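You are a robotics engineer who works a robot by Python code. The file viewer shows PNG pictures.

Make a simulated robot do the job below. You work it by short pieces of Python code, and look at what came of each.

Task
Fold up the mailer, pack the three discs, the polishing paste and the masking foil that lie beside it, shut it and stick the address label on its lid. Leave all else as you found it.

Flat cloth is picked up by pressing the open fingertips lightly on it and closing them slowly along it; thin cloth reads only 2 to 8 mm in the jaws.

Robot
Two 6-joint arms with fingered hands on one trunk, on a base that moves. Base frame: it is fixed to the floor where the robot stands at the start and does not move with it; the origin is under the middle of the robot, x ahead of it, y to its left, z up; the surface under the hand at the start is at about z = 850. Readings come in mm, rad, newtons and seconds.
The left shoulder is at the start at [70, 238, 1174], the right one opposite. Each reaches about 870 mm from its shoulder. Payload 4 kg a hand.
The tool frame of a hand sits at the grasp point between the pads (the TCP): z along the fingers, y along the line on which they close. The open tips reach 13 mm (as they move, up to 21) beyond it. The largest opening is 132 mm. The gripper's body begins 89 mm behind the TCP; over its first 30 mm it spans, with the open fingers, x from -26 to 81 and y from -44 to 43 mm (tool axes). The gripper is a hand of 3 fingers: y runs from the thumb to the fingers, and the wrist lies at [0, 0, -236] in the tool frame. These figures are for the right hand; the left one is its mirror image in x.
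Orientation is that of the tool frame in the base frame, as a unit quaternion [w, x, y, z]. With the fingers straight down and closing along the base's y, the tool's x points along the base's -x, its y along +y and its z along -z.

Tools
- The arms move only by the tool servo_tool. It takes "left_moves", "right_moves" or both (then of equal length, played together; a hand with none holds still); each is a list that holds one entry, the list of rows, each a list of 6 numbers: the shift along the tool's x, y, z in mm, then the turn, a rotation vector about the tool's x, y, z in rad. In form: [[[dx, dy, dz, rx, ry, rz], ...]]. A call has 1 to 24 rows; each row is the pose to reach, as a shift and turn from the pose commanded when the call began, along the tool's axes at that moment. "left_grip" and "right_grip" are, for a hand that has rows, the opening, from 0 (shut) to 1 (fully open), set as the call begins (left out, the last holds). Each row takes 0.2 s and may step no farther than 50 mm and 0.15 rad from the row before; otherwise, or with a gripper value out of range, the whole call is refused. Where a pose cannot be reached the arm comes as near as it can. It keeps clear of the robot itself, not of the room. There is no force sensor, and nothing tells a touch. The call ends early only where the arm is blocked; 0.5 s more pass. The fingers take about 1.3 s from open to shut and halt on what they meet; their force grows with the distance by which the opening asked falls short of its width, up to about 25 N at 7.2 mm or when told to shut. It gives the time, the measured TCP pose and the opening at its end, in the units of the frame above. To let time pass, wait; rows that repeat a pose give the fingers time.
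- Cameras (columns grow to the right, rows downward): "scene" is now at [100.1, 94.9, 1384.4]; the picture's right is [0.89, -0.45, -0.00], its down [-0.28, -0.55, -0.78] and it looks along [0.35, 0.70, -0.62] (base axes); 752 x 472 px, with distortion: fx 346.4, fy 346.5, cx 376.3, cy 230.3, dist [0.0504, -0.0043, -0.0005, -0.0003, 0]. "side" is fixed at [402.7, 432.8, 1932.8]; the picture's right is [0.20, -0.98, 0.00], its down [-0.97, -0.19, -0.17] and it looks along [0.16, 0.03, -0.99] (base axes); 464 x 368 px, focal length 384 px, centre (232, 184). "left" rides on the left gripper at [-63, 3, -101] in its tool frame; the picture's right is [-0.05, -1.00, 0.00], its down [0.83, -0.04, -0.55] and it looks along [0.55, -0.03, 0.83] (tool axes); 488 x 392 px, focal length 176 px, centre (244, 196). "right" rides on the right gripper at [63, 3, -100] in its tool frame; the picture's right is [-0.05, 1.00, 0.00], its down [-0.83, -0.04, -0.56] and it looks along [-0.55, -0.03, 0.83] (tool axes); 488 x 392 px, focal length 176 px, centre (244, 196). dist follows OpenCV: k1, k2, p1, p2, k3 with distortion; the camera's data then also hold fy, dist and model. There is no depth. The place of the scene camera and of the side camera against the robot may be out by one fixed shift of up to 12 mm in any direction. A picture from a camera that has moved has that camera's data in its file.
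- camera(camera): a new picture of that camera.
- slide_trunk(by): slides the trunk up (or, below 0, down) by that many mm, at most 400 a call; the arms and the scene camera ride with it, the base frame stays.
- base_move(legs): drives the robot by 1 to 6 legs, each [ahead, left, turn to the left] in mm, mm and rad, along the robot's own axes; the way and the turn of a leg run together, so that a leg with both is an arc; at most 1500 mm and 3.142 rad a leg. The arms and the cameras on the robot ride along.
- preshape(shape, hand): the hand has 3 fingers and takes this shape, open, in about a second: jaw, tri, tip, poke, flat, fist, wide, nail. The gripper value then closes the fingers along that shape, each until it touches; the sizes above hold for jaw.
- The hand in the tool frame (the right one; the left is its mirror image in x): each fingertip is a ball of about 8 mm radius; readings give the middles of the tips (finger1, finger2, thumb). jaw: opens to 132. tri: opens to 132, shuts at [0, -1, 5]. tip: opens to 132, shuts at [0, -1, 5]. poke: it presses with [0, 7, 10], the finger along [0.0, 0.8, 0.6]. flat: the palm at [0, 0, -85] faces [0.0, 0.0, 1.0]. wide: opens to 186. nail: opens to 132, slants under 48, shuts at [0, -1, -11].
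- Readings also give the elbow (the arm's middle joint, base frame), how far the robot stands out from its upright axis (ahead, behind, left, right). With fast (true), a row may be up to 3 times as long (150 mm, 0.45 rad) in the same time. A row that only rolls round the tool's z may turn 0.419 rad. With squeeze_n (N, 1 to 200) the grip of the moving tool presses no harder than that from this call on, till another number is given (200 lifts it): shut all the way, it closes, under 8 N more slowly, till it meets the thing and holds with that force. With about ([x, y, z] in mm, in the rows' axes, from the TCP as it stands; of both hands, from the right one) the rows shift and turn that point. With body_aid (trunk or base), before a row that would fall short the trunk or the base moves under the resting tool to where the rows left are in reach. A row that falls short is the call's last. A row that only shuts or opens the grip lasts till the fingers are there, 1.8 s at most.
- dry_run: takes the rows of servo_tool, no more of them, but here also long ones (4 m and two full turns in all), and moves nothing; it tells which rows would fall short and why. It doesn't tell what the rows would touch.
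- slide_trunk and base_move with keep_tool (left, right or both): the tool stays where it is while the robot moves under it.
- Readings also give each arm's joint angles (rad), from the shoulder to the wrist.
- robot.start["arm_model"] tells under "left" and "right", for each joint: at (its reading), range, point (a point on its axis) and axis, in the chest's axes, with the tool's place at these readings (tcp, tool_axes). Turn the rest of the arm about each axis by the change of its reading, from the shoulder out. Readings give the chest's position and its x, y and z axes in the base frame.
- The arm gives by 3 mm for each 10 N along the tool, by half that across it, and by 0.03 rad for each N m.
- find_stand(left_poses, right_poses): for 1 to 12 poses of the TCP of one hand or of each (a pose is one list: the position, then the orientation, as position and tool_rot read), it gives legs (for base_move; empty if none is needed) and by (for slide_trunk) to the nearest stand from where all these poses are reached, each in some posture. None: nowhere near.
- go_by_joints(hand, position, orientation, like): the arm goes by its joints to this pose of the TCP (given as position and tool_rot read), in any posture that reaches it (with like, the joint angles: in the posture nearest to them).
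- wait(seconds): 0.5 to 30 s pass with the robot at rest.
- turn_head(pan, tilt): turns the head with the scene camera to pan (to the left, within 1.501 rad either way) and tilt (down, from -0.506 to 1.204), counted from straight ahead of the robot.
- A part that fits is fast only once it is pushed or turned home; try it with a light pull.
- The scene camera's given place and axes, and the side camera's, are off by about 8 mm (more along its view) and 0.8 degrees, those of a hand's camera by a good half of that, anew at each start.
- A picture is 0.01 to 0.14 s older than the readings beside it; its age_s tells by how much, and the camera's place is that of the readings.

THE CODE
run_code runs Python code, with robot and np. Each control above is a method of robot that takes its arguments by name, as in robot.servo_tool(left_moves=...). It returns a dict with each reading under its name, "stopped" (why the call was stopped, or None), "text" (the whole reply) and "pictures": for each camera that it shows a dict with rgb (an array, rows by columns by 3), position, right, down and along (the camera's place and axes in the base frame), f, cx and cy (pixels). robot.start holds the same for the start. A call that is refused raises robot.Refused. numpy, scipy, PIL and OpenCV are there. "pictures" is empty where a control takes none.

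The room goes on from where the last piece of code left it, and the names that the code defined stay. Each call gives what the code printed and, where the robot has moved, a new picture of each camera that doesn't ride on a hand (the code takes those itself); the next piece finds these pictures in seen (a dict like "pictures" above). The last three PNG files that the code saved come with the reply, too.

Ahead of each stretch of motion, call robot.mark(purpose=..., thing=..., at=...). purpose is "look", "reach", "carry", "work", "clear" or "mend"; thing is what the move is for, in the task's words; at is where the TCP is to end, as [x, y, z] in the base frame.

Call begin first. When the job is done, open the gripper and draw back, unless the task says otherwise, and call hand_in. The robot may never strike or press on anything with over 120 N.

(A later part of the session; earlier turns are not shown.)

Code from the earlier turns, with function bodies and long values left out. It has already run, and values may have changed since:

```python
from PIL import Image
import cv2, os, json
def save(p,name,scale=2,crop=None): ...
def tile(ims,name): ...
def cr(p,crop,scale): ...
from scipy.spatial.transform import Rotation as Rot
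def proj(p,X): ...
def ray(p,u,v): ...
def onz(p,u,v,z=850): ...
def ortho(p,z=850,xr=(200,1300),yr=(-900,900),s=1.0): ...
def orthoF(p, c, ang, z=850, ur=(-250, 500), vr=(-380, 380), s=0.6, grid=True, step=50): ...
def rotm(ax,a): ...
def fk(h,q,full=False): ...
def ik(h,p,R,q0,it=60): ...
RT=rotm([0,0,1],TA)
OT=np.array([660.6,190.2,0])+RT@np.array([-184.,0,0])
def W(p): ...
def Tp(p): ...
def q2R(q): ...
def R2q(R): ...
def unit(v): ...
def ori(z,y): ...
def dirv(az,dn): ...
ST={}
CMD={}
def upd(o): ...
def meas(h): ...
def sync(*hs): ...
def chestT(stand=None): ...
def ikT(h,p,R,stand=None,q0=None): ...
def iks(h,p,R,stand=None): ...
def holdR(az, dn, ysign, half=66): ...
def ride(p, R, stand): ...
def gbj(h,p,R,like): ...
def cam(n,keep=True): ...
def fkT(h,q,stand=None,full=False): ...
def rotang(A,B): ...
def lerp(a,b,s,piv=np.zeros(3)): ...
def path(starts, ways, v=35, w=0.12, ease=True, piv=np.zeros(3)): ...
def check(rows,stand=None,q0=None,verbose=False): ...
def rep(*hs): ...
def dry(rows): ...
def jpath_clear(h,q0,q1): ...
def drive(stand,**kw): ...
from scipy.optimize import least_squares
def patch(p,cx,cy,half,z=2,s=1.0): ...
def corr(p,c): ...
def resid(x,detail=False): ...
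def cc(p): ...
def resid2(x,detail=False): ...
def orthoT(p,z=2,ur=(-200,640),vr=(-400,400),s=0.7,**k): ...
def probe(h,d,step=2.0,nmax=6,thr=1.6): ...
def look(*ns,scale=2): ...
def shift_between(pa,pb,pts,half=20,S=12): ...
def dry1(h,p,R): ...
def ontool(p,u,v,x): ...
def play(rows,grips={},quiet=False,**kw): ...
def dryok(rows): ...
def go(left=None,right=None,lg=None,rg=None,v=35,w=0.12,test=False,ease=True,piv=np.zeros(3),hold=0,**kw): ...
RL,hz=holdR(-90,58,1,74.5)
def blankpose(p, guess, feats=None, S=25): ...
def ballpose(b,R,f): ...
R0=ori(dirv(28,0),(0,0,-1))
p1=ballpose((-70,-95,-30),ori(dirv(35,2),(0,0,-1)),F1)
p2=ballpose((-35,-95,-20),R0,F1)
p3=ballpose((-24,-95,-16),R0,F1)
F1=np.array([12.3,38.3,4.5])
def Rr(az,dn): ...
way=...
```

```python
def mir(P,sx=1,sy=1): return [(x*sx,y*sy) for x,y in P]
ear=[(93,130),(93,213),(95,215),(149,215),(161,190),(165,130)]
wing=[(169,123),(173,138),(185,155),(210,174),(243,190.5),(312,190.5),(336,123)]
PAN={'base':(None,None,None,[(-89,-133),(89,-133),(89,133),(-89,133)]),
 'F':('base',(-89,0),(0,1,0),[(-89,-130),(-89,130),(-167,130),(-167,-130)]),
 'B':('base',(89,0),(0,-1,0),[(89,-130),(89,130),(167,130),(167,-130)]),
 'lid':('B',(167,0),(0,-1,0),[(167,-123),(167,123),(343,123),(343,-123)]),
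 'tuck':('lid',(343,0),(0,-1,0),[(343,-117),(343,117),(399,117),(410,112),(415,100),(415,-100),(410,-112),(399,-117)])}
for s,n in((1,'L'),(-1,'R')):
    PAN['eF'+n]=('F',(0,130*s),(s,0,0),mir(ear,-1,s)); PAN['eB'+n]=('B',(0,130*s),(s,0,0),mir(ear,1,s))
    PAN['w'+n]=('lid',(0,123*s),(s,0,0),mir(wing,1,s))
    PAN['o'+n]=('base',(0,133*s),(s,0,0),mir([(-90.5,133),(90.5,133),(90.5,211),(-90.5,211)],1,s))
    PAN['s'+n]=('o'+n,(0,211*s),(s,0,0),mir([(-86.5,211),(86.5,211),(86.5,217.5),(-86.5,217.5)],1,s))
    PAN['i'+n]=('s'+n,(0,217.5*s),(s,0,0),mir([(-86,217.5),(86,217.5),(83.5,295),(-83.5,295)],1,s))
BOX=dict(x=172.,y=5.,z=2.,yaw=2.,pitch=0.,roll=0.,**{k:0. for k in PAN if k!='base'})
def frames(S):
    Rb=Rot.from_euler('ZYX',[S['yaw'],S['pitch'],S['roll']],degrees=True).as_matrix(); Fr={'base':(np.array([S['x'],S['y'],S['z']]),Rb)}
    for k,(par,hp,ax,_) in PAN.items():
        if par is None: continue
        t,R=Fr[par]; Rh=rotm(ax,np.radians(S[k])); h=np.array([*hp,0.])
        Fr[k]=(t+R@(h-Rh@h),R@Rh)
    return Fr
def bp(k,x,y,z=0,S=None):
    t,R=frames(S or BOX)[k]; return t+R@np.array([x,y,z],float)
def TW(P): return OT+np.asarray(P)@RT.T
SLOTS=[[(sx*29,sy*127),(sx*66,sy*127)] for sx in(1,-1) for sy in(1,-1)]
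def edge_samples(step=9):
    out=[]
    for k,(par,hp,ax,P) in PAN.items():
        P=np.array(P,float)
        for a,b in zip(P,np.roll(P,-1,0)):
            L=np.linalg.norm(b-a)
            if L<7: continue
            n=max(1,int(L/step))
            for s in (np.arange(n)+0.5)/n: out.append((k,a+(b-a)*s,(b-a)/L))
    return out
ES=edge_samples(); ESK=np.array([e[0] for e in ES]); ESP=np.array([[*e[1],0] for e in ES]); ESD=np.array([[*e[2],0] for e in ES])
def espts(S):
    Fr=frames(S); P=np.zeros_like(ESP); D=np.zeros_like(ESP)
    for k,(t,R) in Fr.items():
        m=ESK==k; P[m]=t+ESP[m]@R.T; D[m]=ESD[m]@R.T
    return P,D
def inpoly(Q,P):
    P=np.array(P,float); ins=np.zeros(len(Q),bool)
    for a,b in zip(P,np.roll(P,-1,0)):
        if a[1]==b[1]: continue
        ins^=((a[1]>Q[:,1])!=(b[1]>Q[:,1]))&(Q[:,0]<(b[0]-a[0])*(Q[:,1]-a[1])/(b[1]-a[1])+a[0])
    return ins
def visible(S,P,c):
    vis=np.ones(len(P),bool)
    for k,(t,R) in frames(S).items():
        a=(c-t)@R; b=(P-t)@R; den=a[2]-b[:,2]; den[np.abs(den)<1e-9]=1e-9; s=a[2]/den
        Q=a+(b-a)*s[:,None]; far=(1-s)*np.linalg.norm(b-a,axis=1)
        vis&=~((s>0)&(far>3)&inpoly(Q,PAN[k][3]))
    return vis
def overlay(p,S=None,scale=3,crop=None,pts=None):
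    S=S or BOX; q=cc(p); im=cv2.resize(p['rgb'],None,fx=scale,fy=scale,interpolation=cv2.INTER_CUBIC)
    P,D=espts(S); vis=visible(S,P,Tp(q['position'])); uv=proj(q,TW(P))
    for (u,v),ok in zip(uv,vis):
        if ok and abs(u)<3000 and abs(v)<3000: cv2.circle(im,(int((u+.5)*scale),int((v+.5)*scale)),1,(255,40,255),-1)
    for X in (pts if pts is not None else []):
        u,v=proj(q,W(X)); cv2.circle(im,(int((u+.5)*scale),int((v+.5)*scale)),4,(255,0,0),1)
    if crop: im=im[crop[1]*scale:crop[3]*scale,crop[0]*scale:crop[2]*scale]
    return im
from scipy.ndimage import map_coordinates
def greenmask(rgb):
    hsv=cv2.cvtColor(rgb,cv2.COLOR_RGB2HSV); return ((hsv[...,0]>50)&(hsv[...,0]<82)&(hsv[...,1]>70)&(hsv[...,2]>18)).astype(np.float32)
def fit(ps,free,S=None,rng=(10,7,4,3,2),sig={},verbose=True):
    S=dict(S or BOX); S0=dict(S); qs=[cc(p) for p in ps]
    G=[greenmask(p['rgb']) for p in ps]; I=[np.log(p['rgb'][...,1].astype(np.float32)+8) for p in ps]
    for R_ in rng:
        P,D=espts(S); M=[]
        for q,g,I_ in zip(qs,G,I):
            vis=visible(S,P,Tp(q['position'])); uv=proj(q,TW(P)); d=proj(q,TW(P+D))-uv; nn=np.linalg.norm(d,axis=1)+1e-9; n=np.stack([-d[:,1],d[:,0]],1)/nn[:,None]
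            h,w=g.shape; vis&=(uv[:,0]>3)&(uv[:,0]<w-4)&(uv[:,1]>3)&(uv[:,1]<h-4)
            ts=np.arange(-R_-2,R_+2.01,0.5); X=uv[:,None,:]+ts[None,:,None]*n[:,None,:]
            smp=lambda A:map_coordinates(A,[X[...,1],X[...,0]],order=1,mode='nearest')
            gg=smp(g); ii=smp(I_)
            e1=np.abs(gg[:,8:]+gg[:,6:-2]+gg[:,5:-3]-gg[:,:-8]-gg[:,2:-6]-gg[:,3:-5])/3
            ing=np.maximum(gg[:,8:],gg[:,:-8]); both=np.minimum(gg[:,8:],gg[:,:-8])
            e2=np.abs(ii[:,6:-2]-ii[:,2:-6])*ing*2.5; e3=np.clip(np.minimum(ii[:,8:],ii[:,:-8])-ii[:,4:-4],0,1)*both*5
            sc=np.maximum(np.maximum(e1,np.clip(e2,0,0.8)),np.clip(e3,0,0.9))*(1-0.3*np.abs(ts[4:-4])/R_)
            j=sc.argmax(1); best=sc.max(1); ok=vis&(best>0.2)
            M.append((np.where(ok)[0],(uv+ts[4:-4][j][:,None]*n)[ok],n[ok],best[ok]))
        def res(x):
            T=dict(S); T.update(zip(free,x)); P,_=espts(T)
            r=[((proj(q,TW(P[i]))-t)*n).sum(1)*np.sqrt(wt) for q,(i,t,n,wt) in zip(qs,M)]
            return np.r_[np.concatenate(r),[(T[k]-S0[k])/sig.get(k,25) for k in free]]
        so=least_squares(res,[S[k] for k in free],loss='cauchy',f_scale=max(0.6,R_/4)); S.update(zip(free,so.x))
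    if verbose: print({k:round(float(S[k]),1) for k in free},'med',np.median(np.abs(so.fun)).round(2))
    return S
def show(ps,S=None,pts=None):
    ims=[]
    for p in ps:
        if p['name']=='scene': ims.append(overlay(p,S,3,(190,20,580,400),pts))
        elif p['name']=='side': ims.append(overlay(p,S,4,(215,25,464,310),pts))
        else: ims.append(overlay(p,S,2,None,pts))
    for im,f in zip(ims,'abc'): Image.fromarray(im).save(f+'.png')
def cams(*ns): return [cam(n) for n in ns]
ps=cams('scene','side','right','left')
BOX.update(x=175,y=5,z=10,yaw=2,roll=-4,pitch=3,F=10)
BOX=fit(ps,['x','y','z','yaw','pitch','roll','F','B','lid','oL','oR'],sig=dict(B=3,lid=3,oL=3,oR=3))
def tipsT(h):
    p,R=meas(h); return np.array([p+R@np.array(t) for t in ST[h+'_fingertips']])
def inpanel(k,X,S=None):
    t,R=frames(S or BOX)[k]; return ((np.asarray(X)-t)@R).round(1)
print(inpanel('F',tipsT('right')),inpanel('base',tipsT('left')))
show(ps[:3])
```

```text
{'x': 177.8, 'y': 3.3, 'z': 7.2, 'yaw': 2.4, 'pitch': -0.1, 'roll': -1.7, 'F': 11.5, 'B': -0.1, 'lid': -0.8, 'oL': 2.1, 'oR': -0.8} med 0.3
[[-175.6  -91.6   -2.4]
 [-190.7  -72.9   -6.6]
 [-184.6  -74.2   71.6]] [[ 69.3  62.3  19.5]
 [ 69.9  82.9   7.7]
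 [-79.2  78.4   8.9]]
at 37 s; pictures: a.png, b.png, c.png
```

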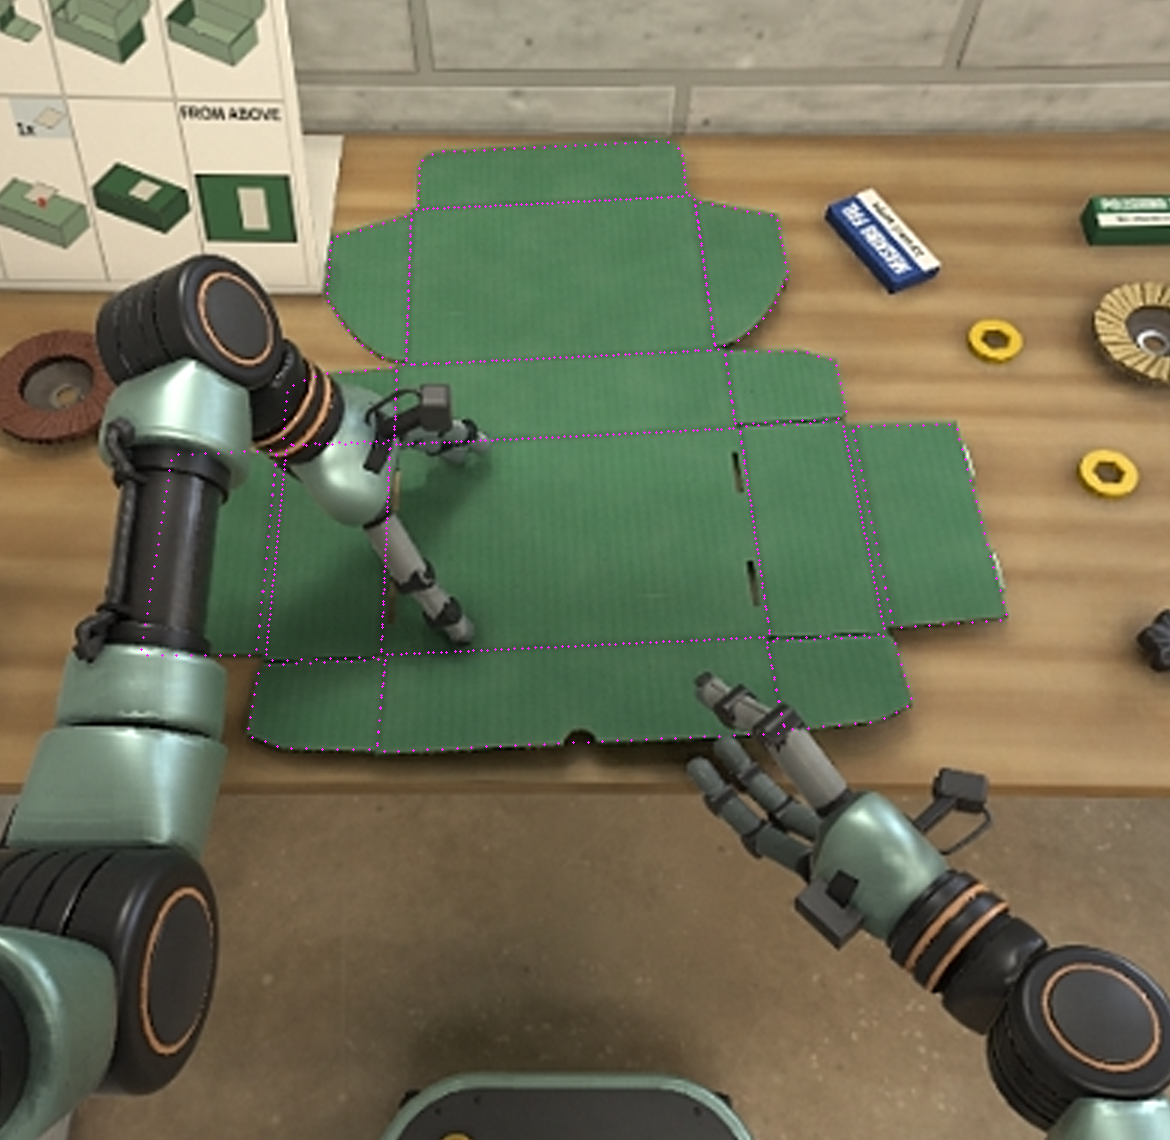

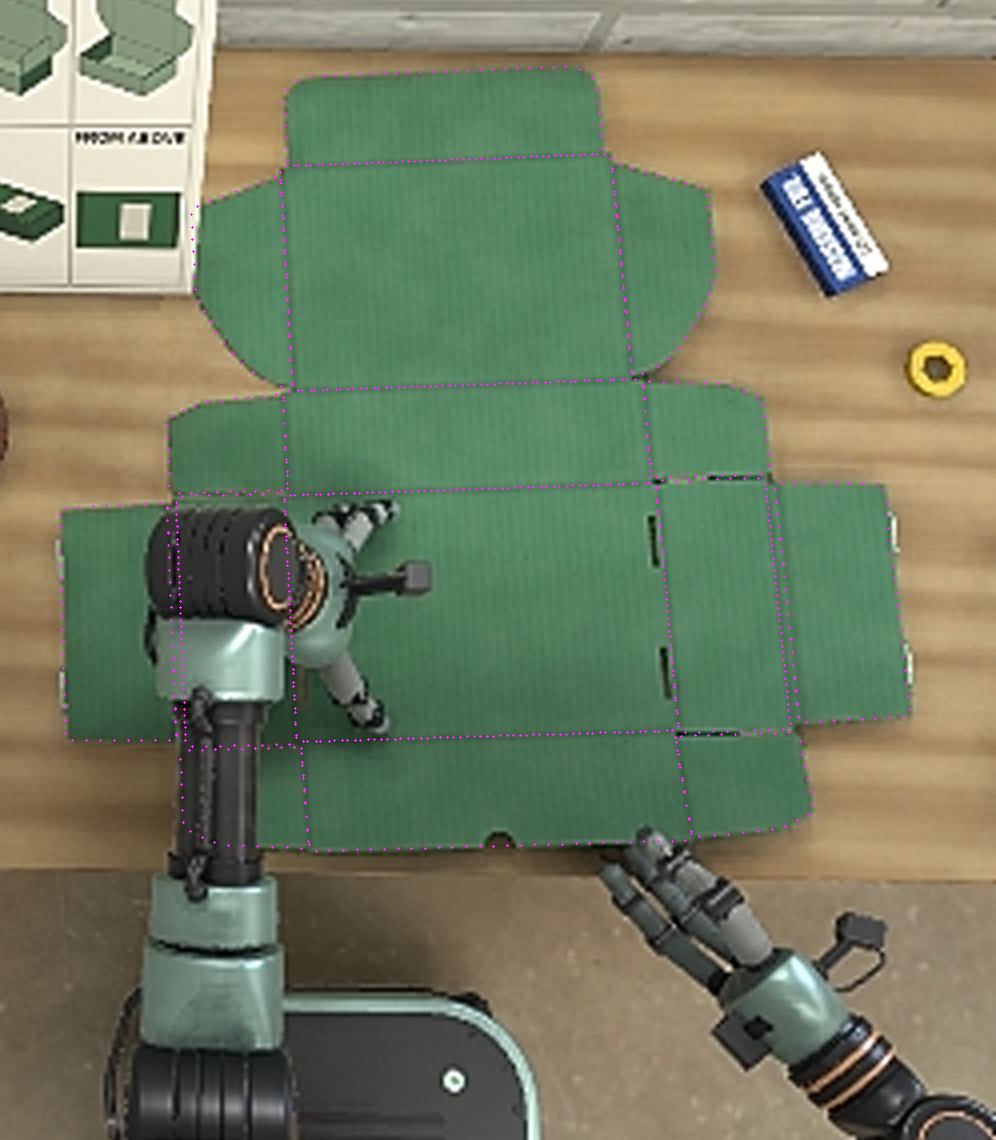

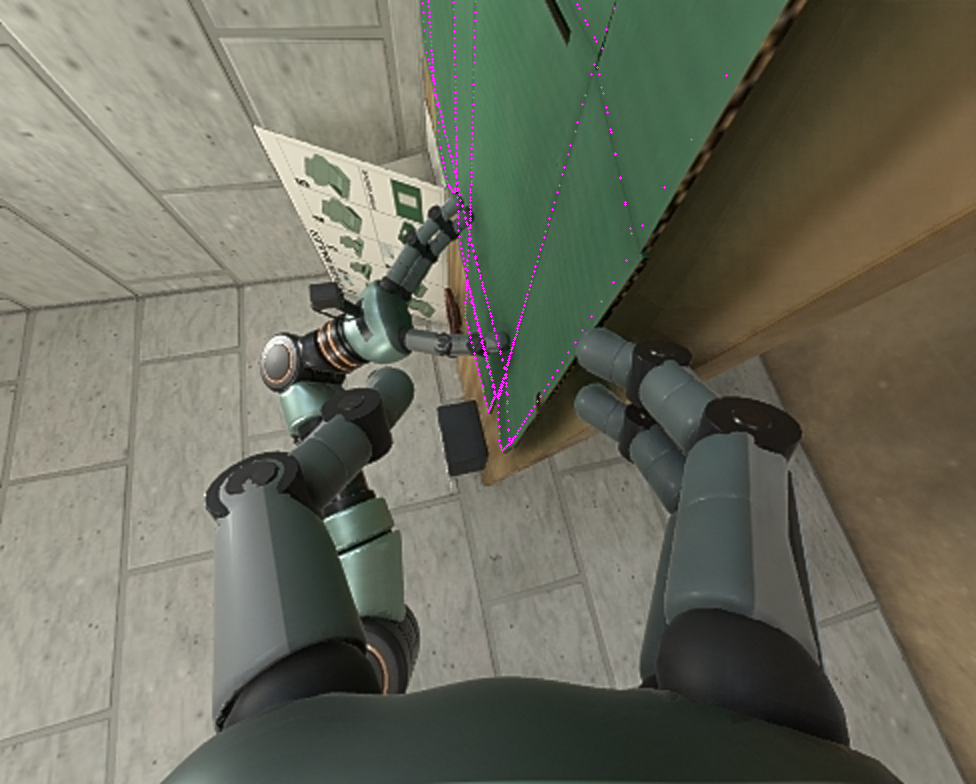

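```python
S=dict(BOX); S.update(z=2.,roll=0.,pitch=0.)
robot.mark(purpose="work",thing="mailer's front wall",at=W([50,-85,105]).tolist())
way=[]
for th,az,dn in((17,41,13),(25,43,13),(35,46,13),(47,49,13),(60,52,13)):
    S['F']=th; E=bp('F',-167,-92,-0.5,S); way.append(ballpose(E-np.array([6.5,0.3,1.0]),Rr(az,dn),F1))
print([ (p+R@F1).round(1) for p,R in way])
pl=CMD['left'][0].copy(); pl[2]=10.5
go(left=[(pl,RL)]*5,right=way,v=7,w=0.05,piv=F1)
ps=cams('scene','side','right','left')
BOX.update(z=3,roll=0,F=58)
BOX=fit(ps,['x','y','z','yaw','pitch','roll','F','B','lid','oL','oR'],sig=dict(B=3,lid=3,oL=3,oR=3))
print(inpanel('F',tipsT('right')),inpanel('base',tipsT('left')))
show(ps[:3])
```

```text
[array([ 11.6, -95.9,  23.3]), array([ 15.4, -95.7,  33.5]), array([ 22.1, -95.4,  45.3]), array([ 32.7, -95. ,  57.7]), array([ 46.8, -94.4,  68.3])]
 left: t=39.7 at [170.4  80.9  17.3] dev [-0.6 -1.1  6.8] rot [-0.2  0.5  0.7] w=131.1
 right: t=39.7 at [ 39.2 -83.6 104.8] dev [-0.6 -0.2 -1.8] rot [-0.3  0.4 -0.1] w=59.4
{'x': 179.3, 'y': 2.9, 'z': 2.8, 'yaw': 2.3, 'pitch': 0.2, 'roll': 0.4, 'F': 61.4, 'B': 0.2, 'lid': -0.9, 'oL': 0.3, 'oR': 0.1} med 0.28
[[-170.3  -90.2  -10. ]
 [-177.2  -75.8  -28.3]
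 [-233.9  -69.8   25.7]] [[ 67.9  63.8  19.1]
 [ 68.5  83.9   6.6]
 [-80.5  78.3   7.1]]
at 40 s; pictures: scene, side, a.png, b.png, c.png
```

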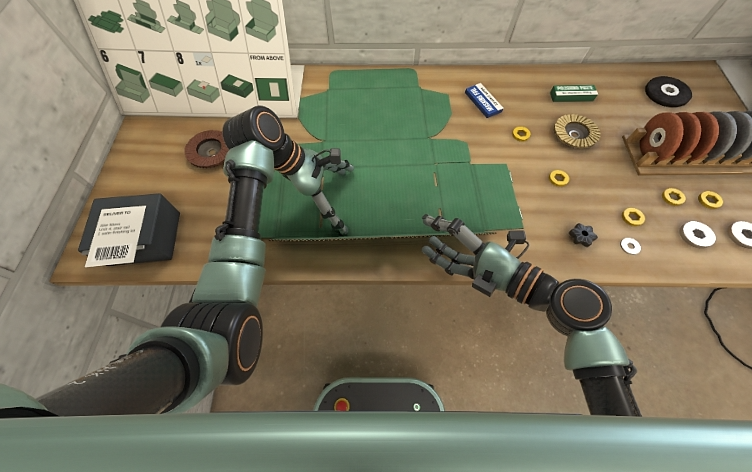

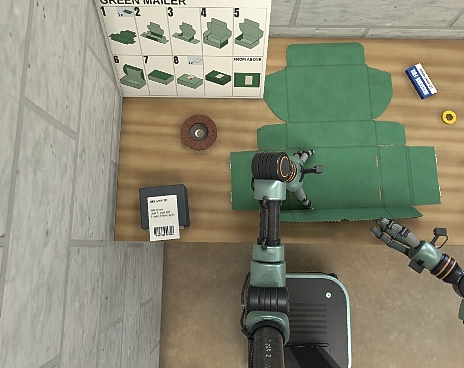

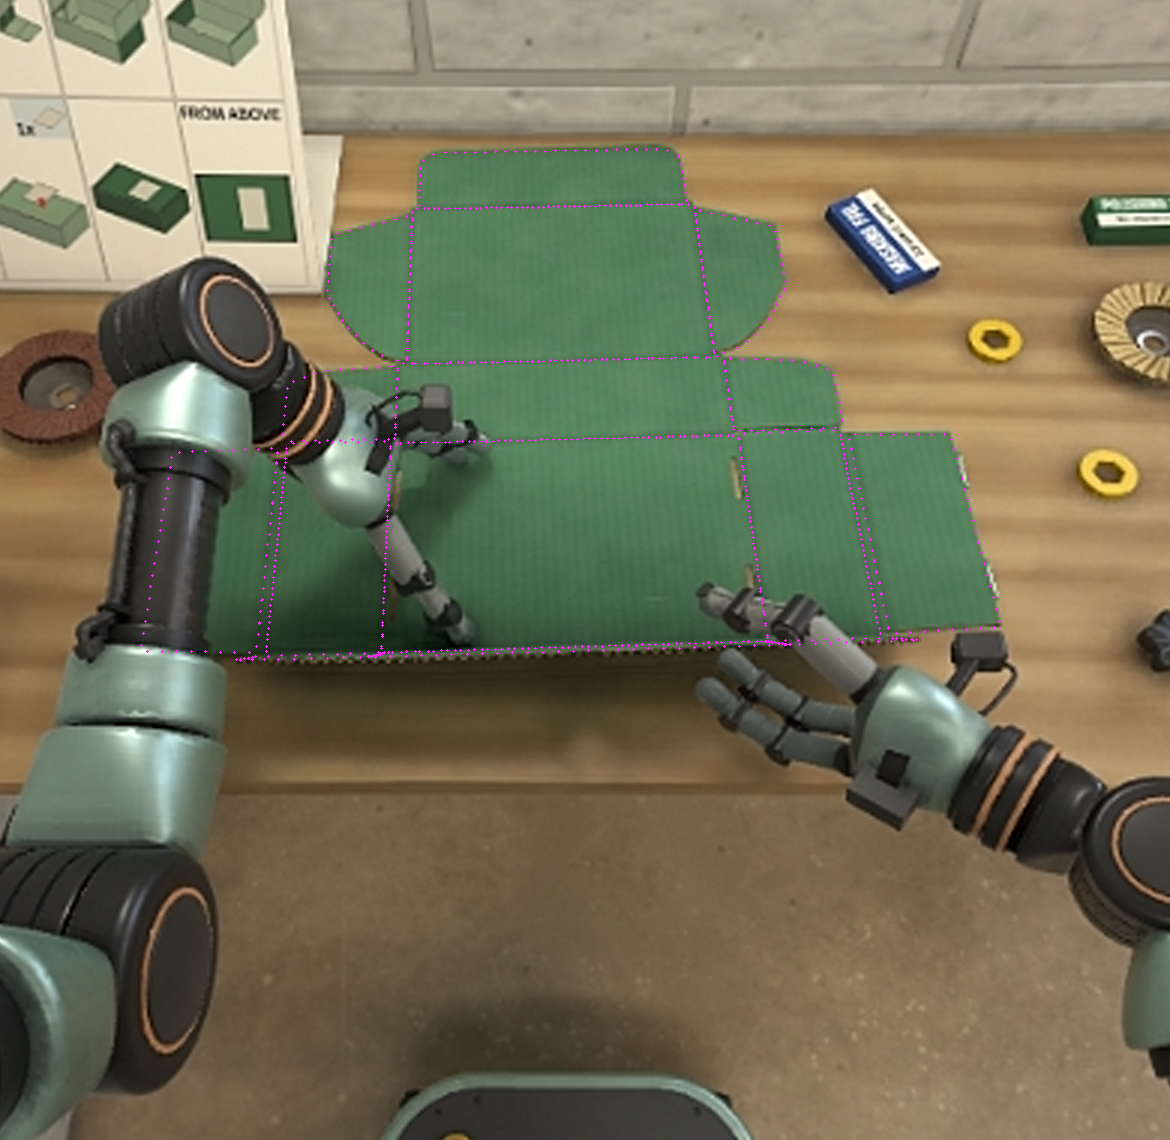

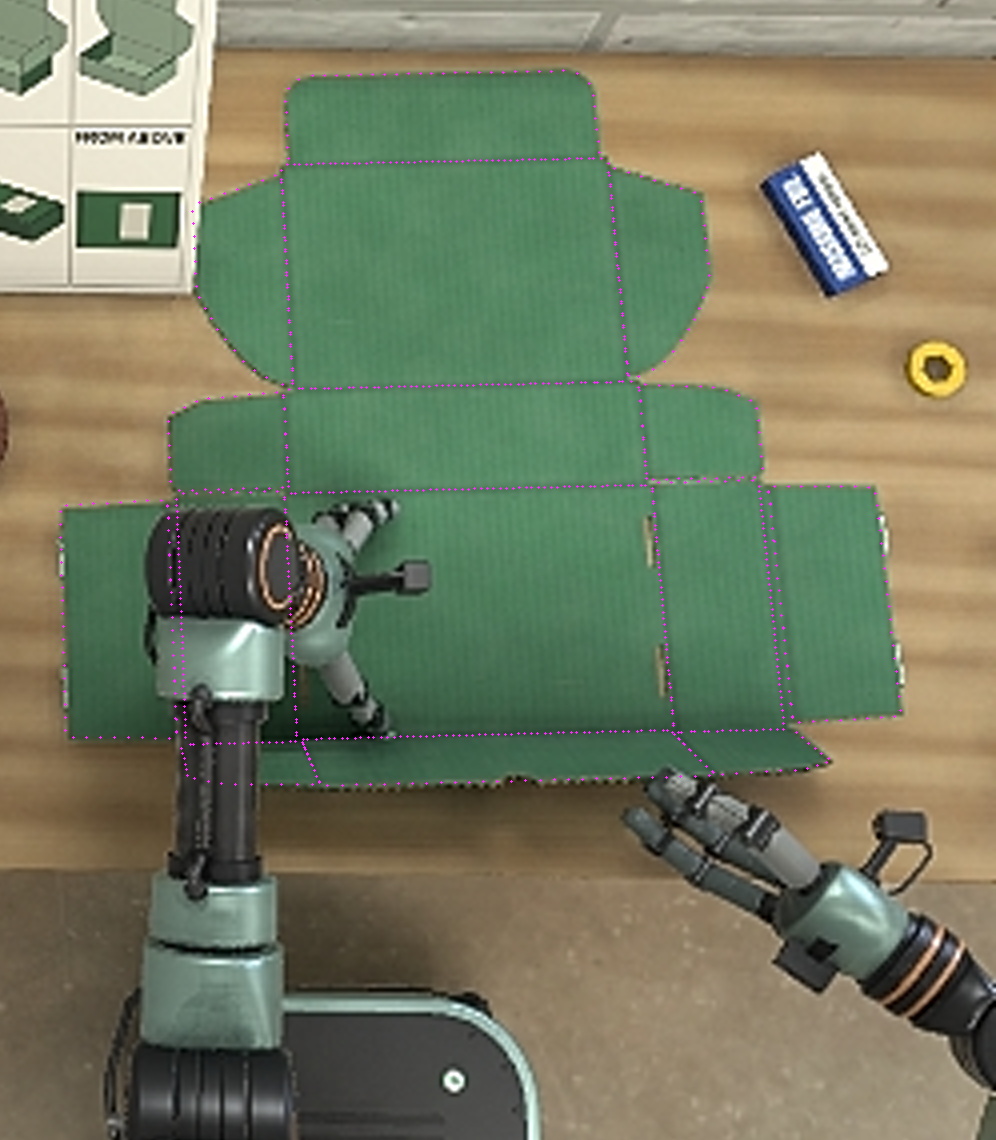

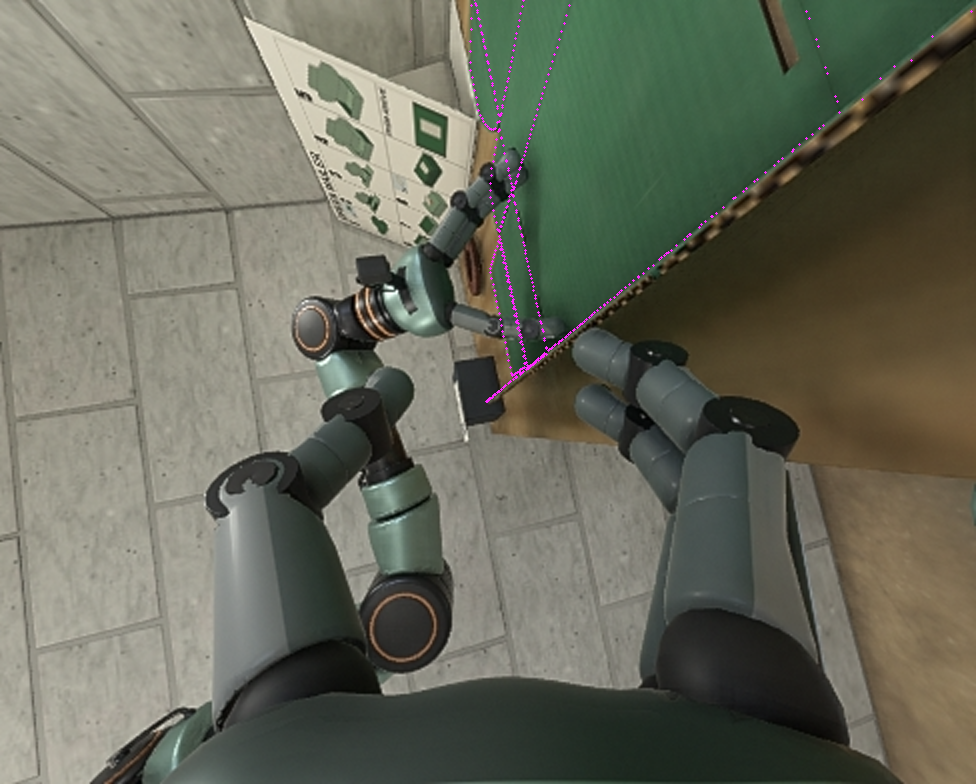

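```python
robot.mark(purpose="work",thing="mailer's front wall",at=W([25,0,60]).tolist())
go(right=[ballpose((30,-88,46),Rr(54,13),F1),ballpose((24,-55,27),Rr(58,14),F1),ballpose((27,-5,22),Rr(62,14),F1)],
   left=[((171,82,20),RL),((180,65,31),RL),((193,47,27),RL)],v=20,piv=F1)
go(left=[((193,47,11),RL)],v=8)
ps=cams('scene','side','right','left')
best=None
for F0 in(35,45,55):
    S=dict(BOX,F=F0); S=fit(ps,['x','y','yaw','F'],S)
BOX=S
print(inpanel('F',tipsT('right')),inpanel('base',tipsT('left')))
show(ps[:3])
```

```text
left: t=41.6 at [192.   46.6  28.1] dev [-1.  -0.4  1.1] rot [ 0.1 -0.   0.5] w=131.0
 right: t=41.6 at [17.   4.2 61.1] dev [-1.4 -0.9  0.8] rot [-0.1 -0.3 -0.2] w=59.9
 left: t=42.3 at [192.7  45.8  17.1] dev [-0.3 -1.2  6.1] rot [-0.2  0.4  0.4] w=131.5
{'x': 184.0, 'y': 9.5, 'yaw': 1.1, 'F': 30.3} med 0.33
{'x': 184.0, 'y': 9.5, 'yaw': 1.1, 'F': 30.3} med 0.32
{'x': 184.1, 'y': 9.6, 'yaw': 1.1, 'F': 30.8} med 0.31
[[-159.4  -12.3  -19. ]
 [-177.8   -0.7  -29.8]
 [-200.4    9.9   44.6]] [[ 83.2  22.7  19.4]
 [ 83.5  42.8   6.9]
 [-66.7  34.7   8.1]]
at 42 s; pictures: scene, side, a.png, b.png, c.png
```

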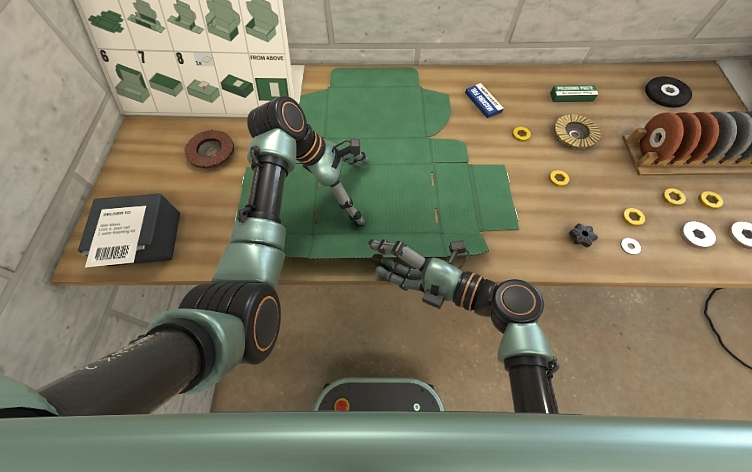

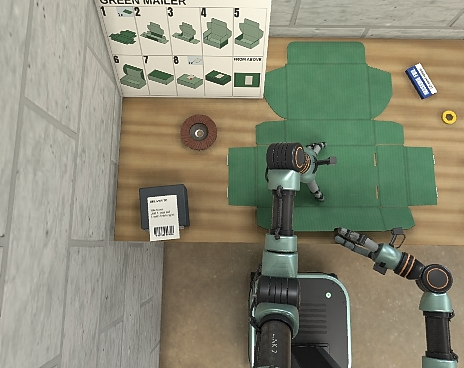

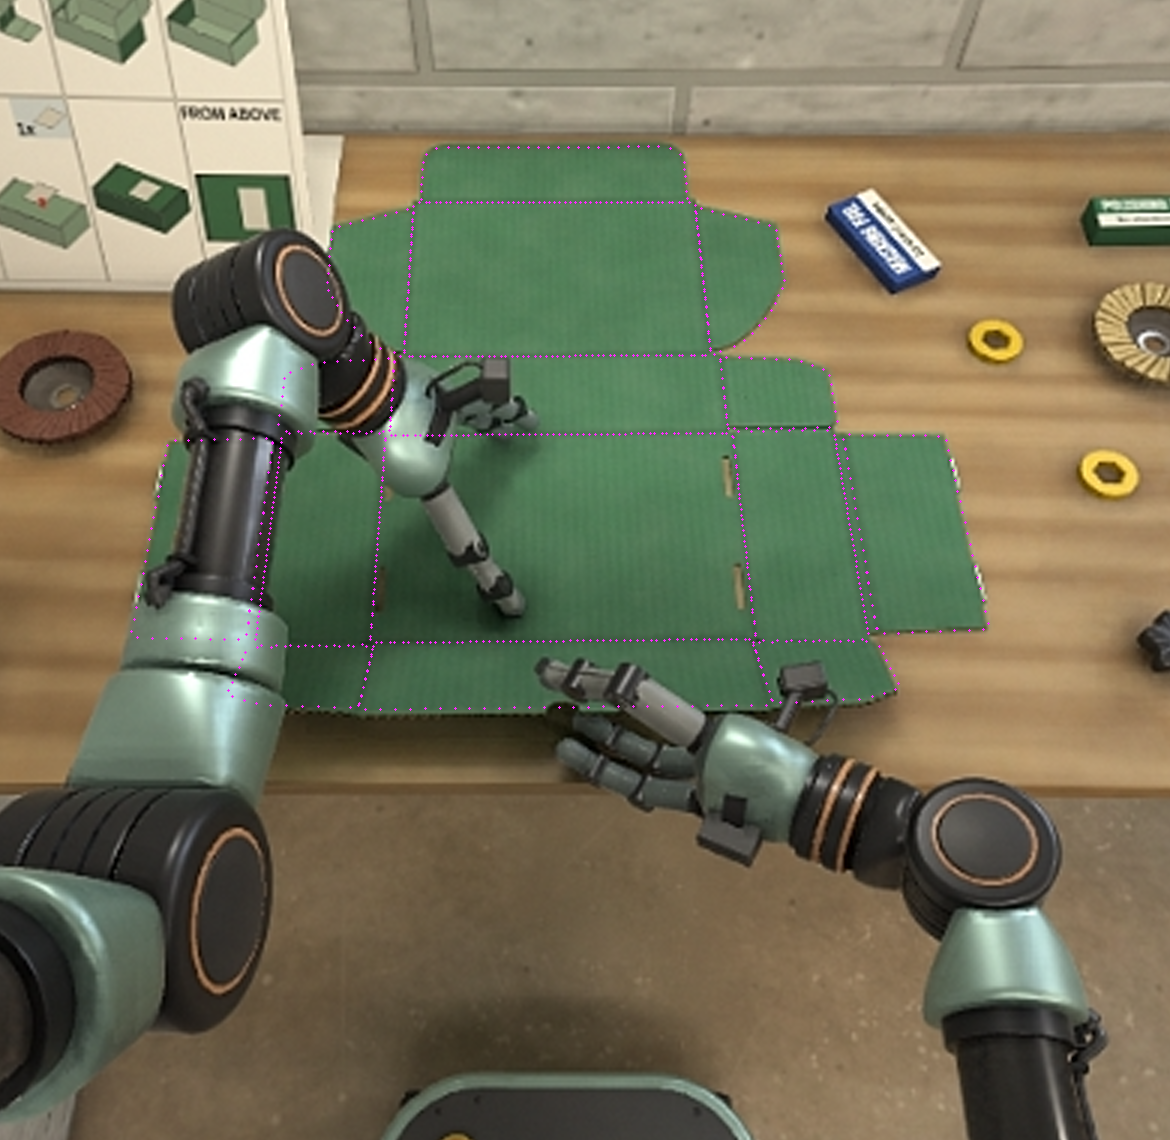

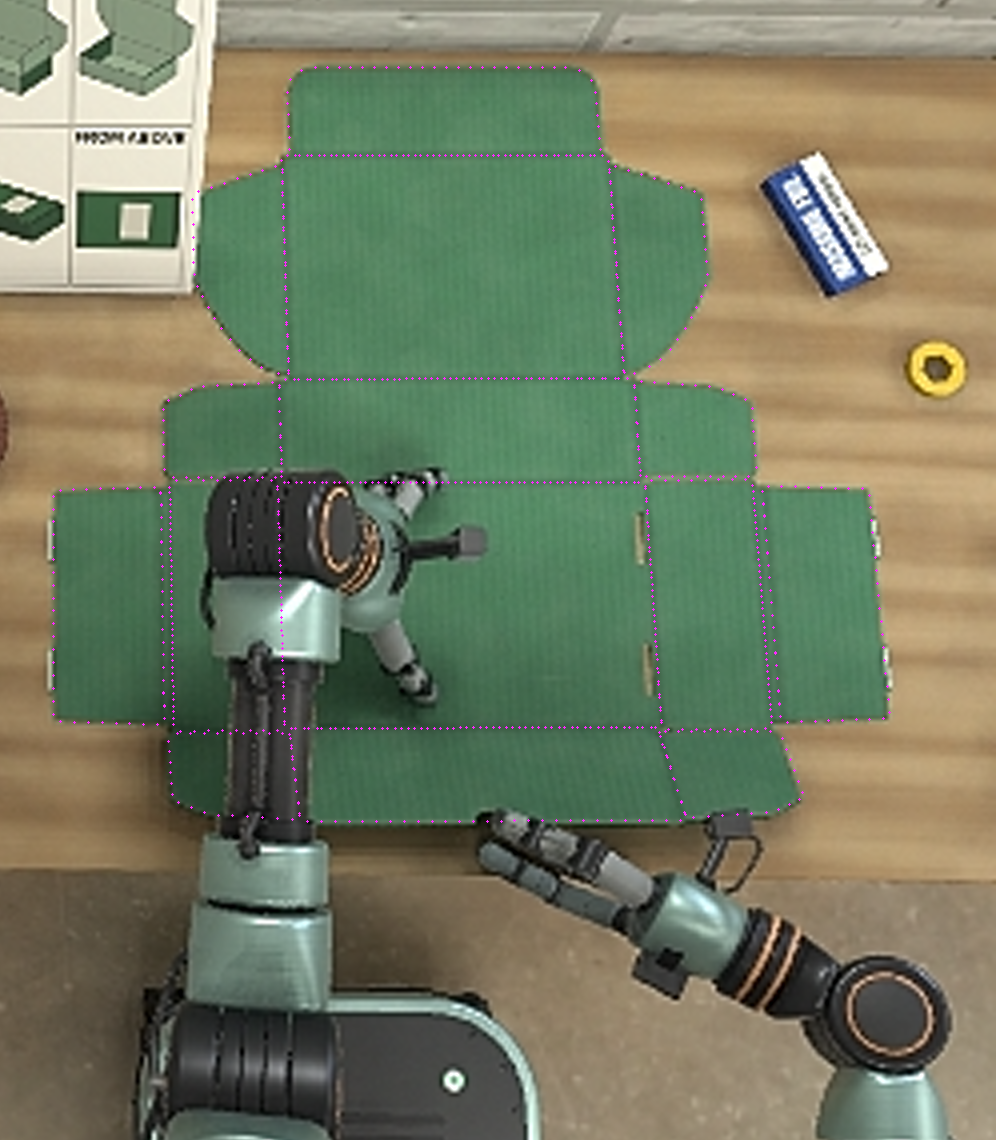

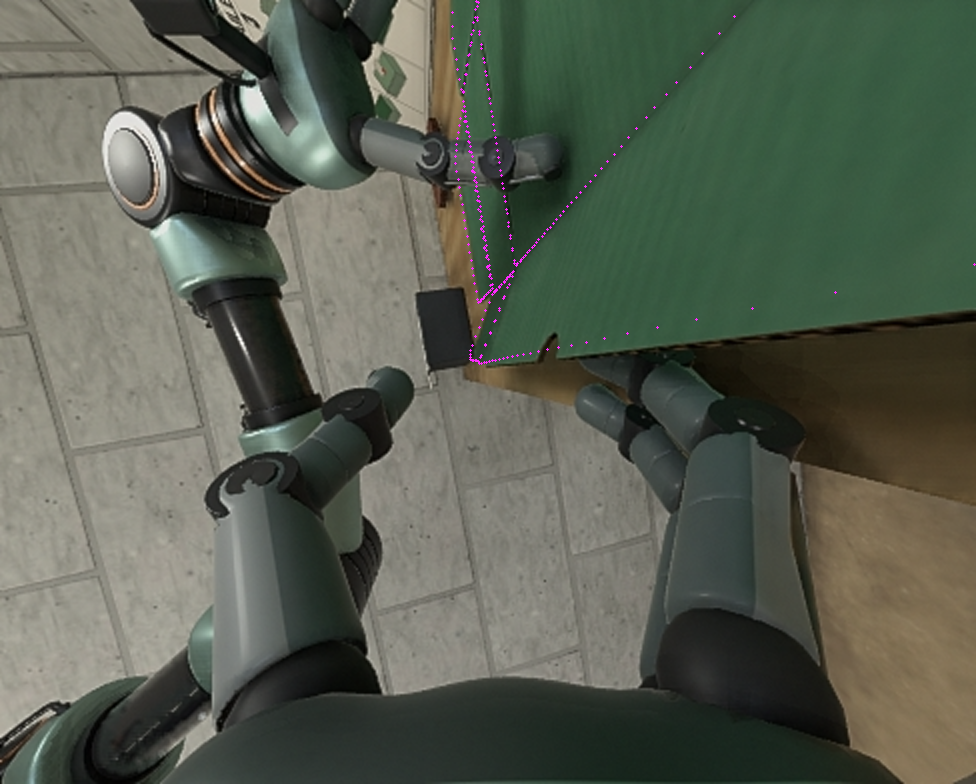

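```python
robot.mark(purpose="work",thing="mailer's front wall",at=W([125,-15,100]).tolist())
def onwall(k,x,y,ang,off=-10.5,S=None):
    S=dict(S or BOX); S[k]=ang; return bp(k,x,y,off,S)
go(left=[((195,47,26),RL),((220,47,26),RL),((222,47,11),RL)],v=15)
way=[ballpose(onwall('F',-154,-24,a),Rr(62,14+max(0,a-60)*0.1),F1) for a in(28,40,52,64,76,88,100,111,122)]
go(right=way,v=12,piv=F1)
ps=cams('scene','side','right','left')
S=fit(ps,['x','y','yaw','F'],dict(BOX,F=120)); BOX=S
print(inpanel('F',tipsT('right')),inpanel('base',tipsT('left')))
show(ps[:3])
```

```text
left: t=43.8 at [219.6  45.   17.7] dev [-2.4 -2.   6.7] rot [-0.2  0.1  0.3] w=132.0
 right: t=46.9 at [113.1  -4.3 102.6] dev [-1.5 -2.   1.6] rot [ 0.   0.3 -0.3] w=57.9
{'x': 188.4, 'y': 8.8, 'yaw': 1.2, 'F': 116.2} med 0.35
[[-158.6  -22.9  -11.1]
 [-144.   -12.7  -29.3]
 [-219.8    4.7  -40.6]] [[106.2  23.4  19.3]
 [106.4  43.5   6.8]
 [-40.9  34.7   7.9]]
at 47 s; pictures: scene, side, a.png, b.png, c.png
```

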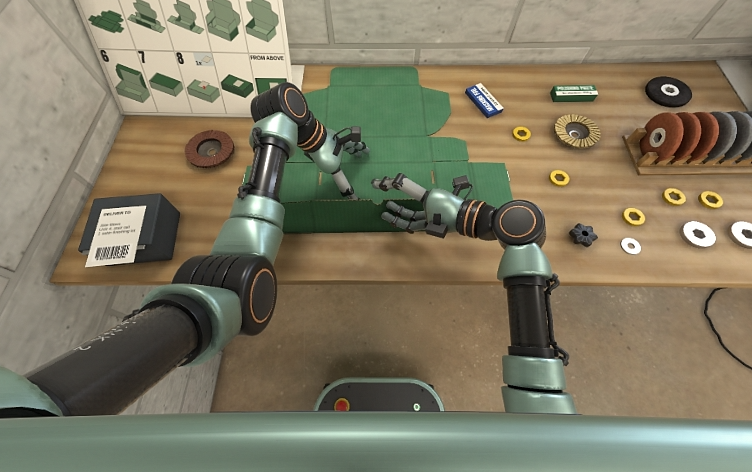

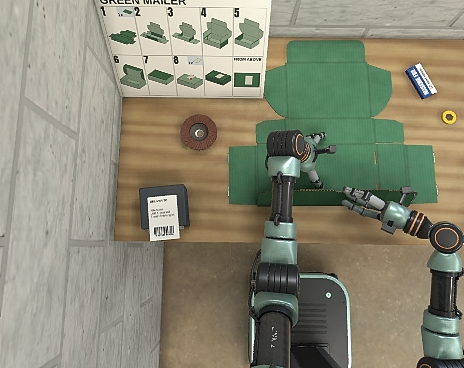

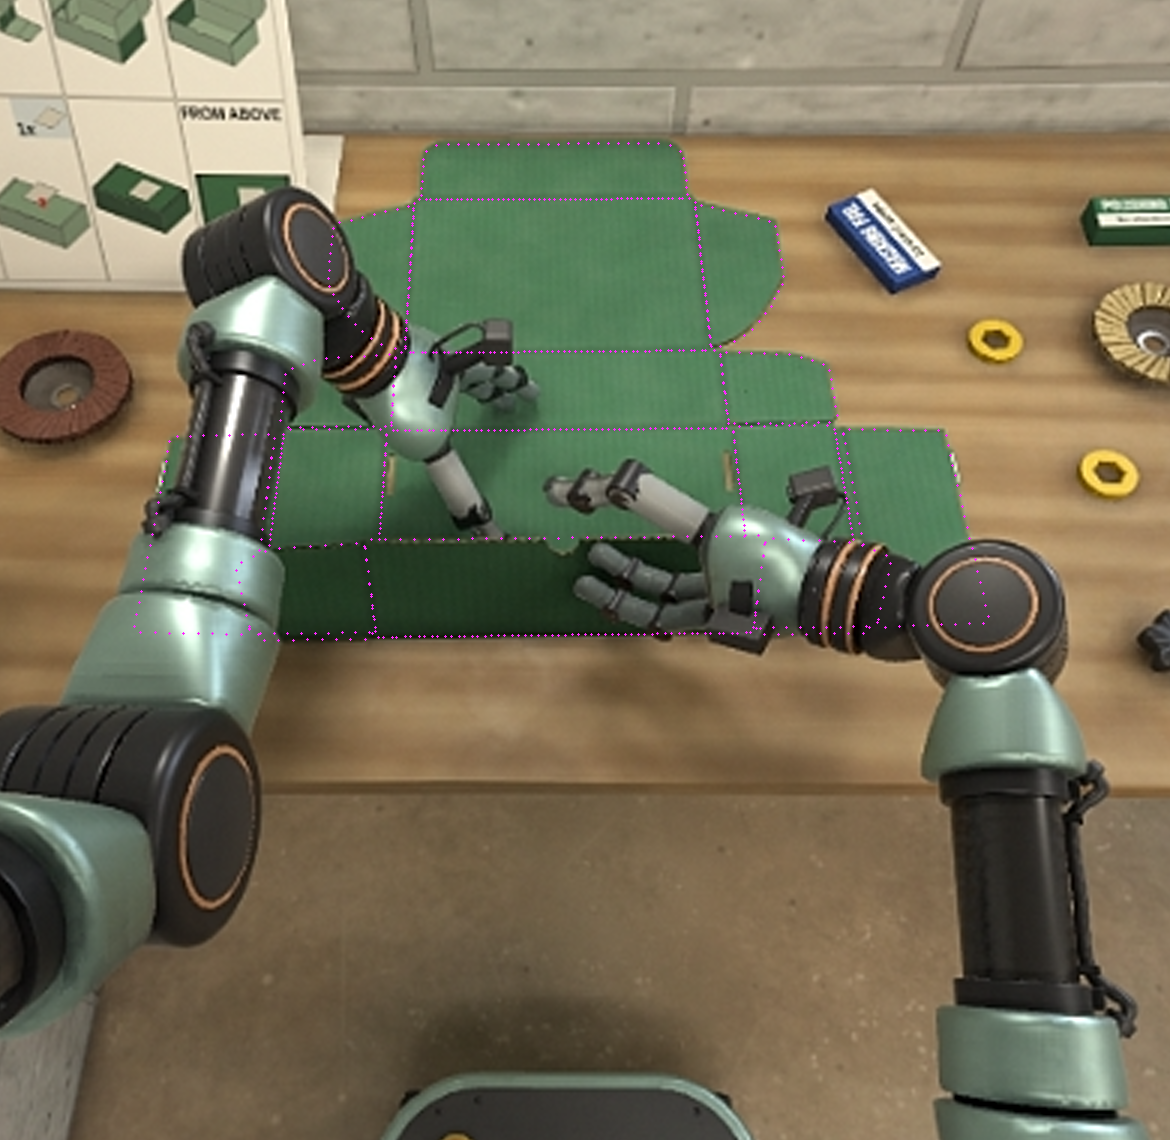

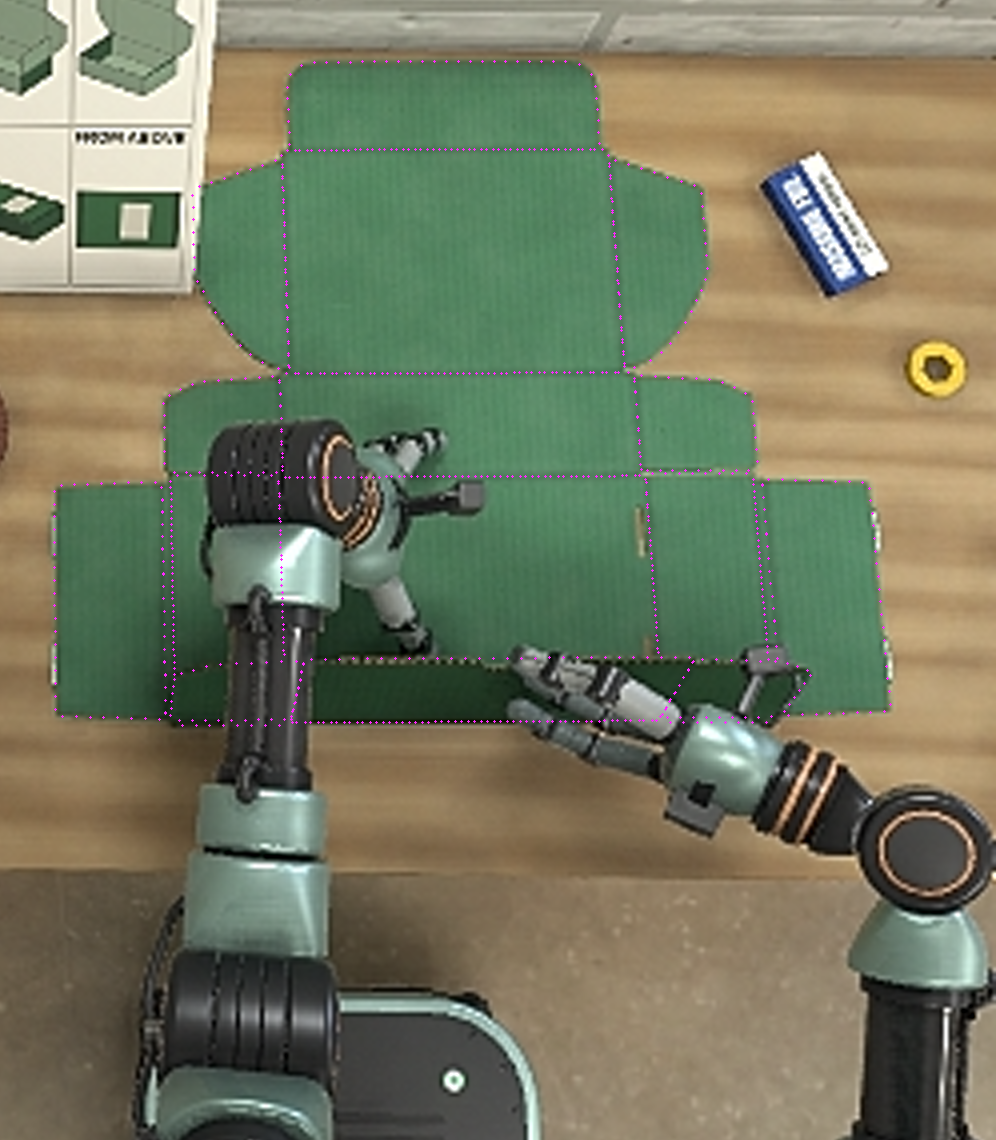

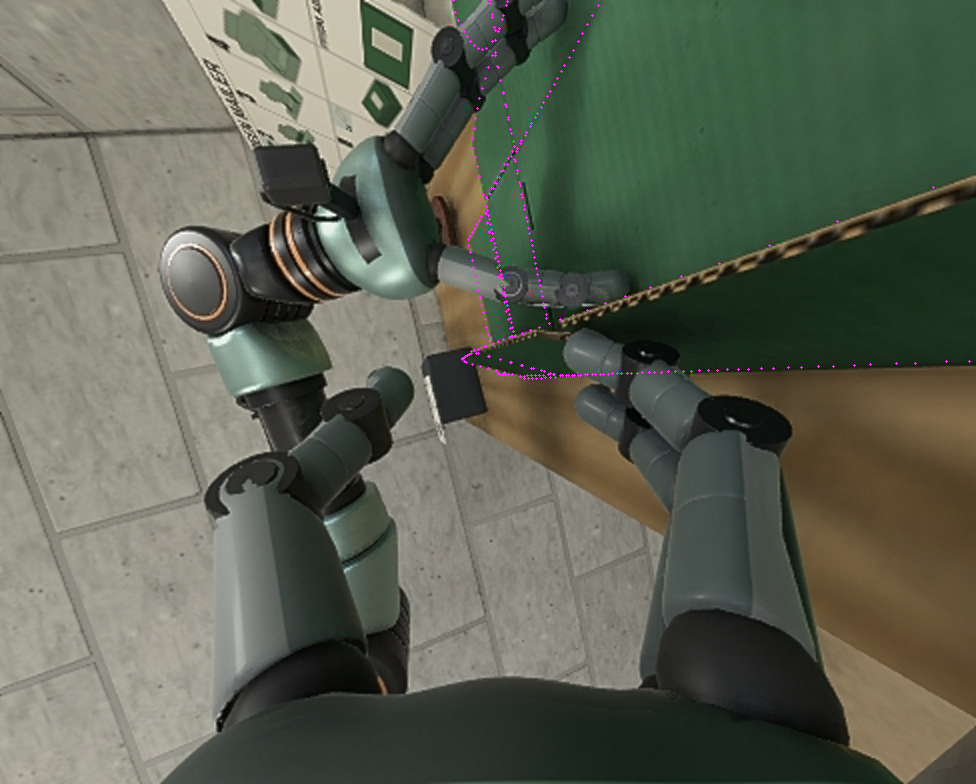

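```python
go(right=[ballpose(onwall('F',-157,-24,123.5),Rr(62,21),F1)],v=6,piv=F1)
ps=cams('scene','side','right'); S=fit(ps,['x','y','yaw','F'],dict(BOX,F=122)); BOX=S
way=[ballpose(onwall('F',-155,-26,a),Rr(62,20),F1) for a in(110,95,80,68)]
go(right=way,v=16,piv=F1)
ps=cams('scene','side','right','left')
BOX=fit(ps,['x','y','yaw','F'],dict(BOX,F=86))
print(inpanel('F',tipsT('right')))
show(ps[:3])
```

```text
right: t=47.8 at [120.4  -3.4 105.1] dev [-2.2 -0.6  2.4] rot [ 0.4 -0.2  0. ] w=61.1
{'x': 188.8, 'y': 8.4, 'yaw': 1.4, 'F': 122.4} med 0.33
 right: t=49.5 at [59.5 -9.8 98.9] dev [-0.1 -2.5  1.1] rot [-0.2 -0.2 -0.3] w=60.8
{'x': 189.0, 'y': 8.7, 'yaw': 1.3, 'F': 69.6} med 0.32
[[-154.3  -29.   -13. ]
 [-163.2  -17.   -32.1]
 [-223.8    0.5   14.6]]
at 49 s; pictures: scene, side, a.png, b.png, c.png
```

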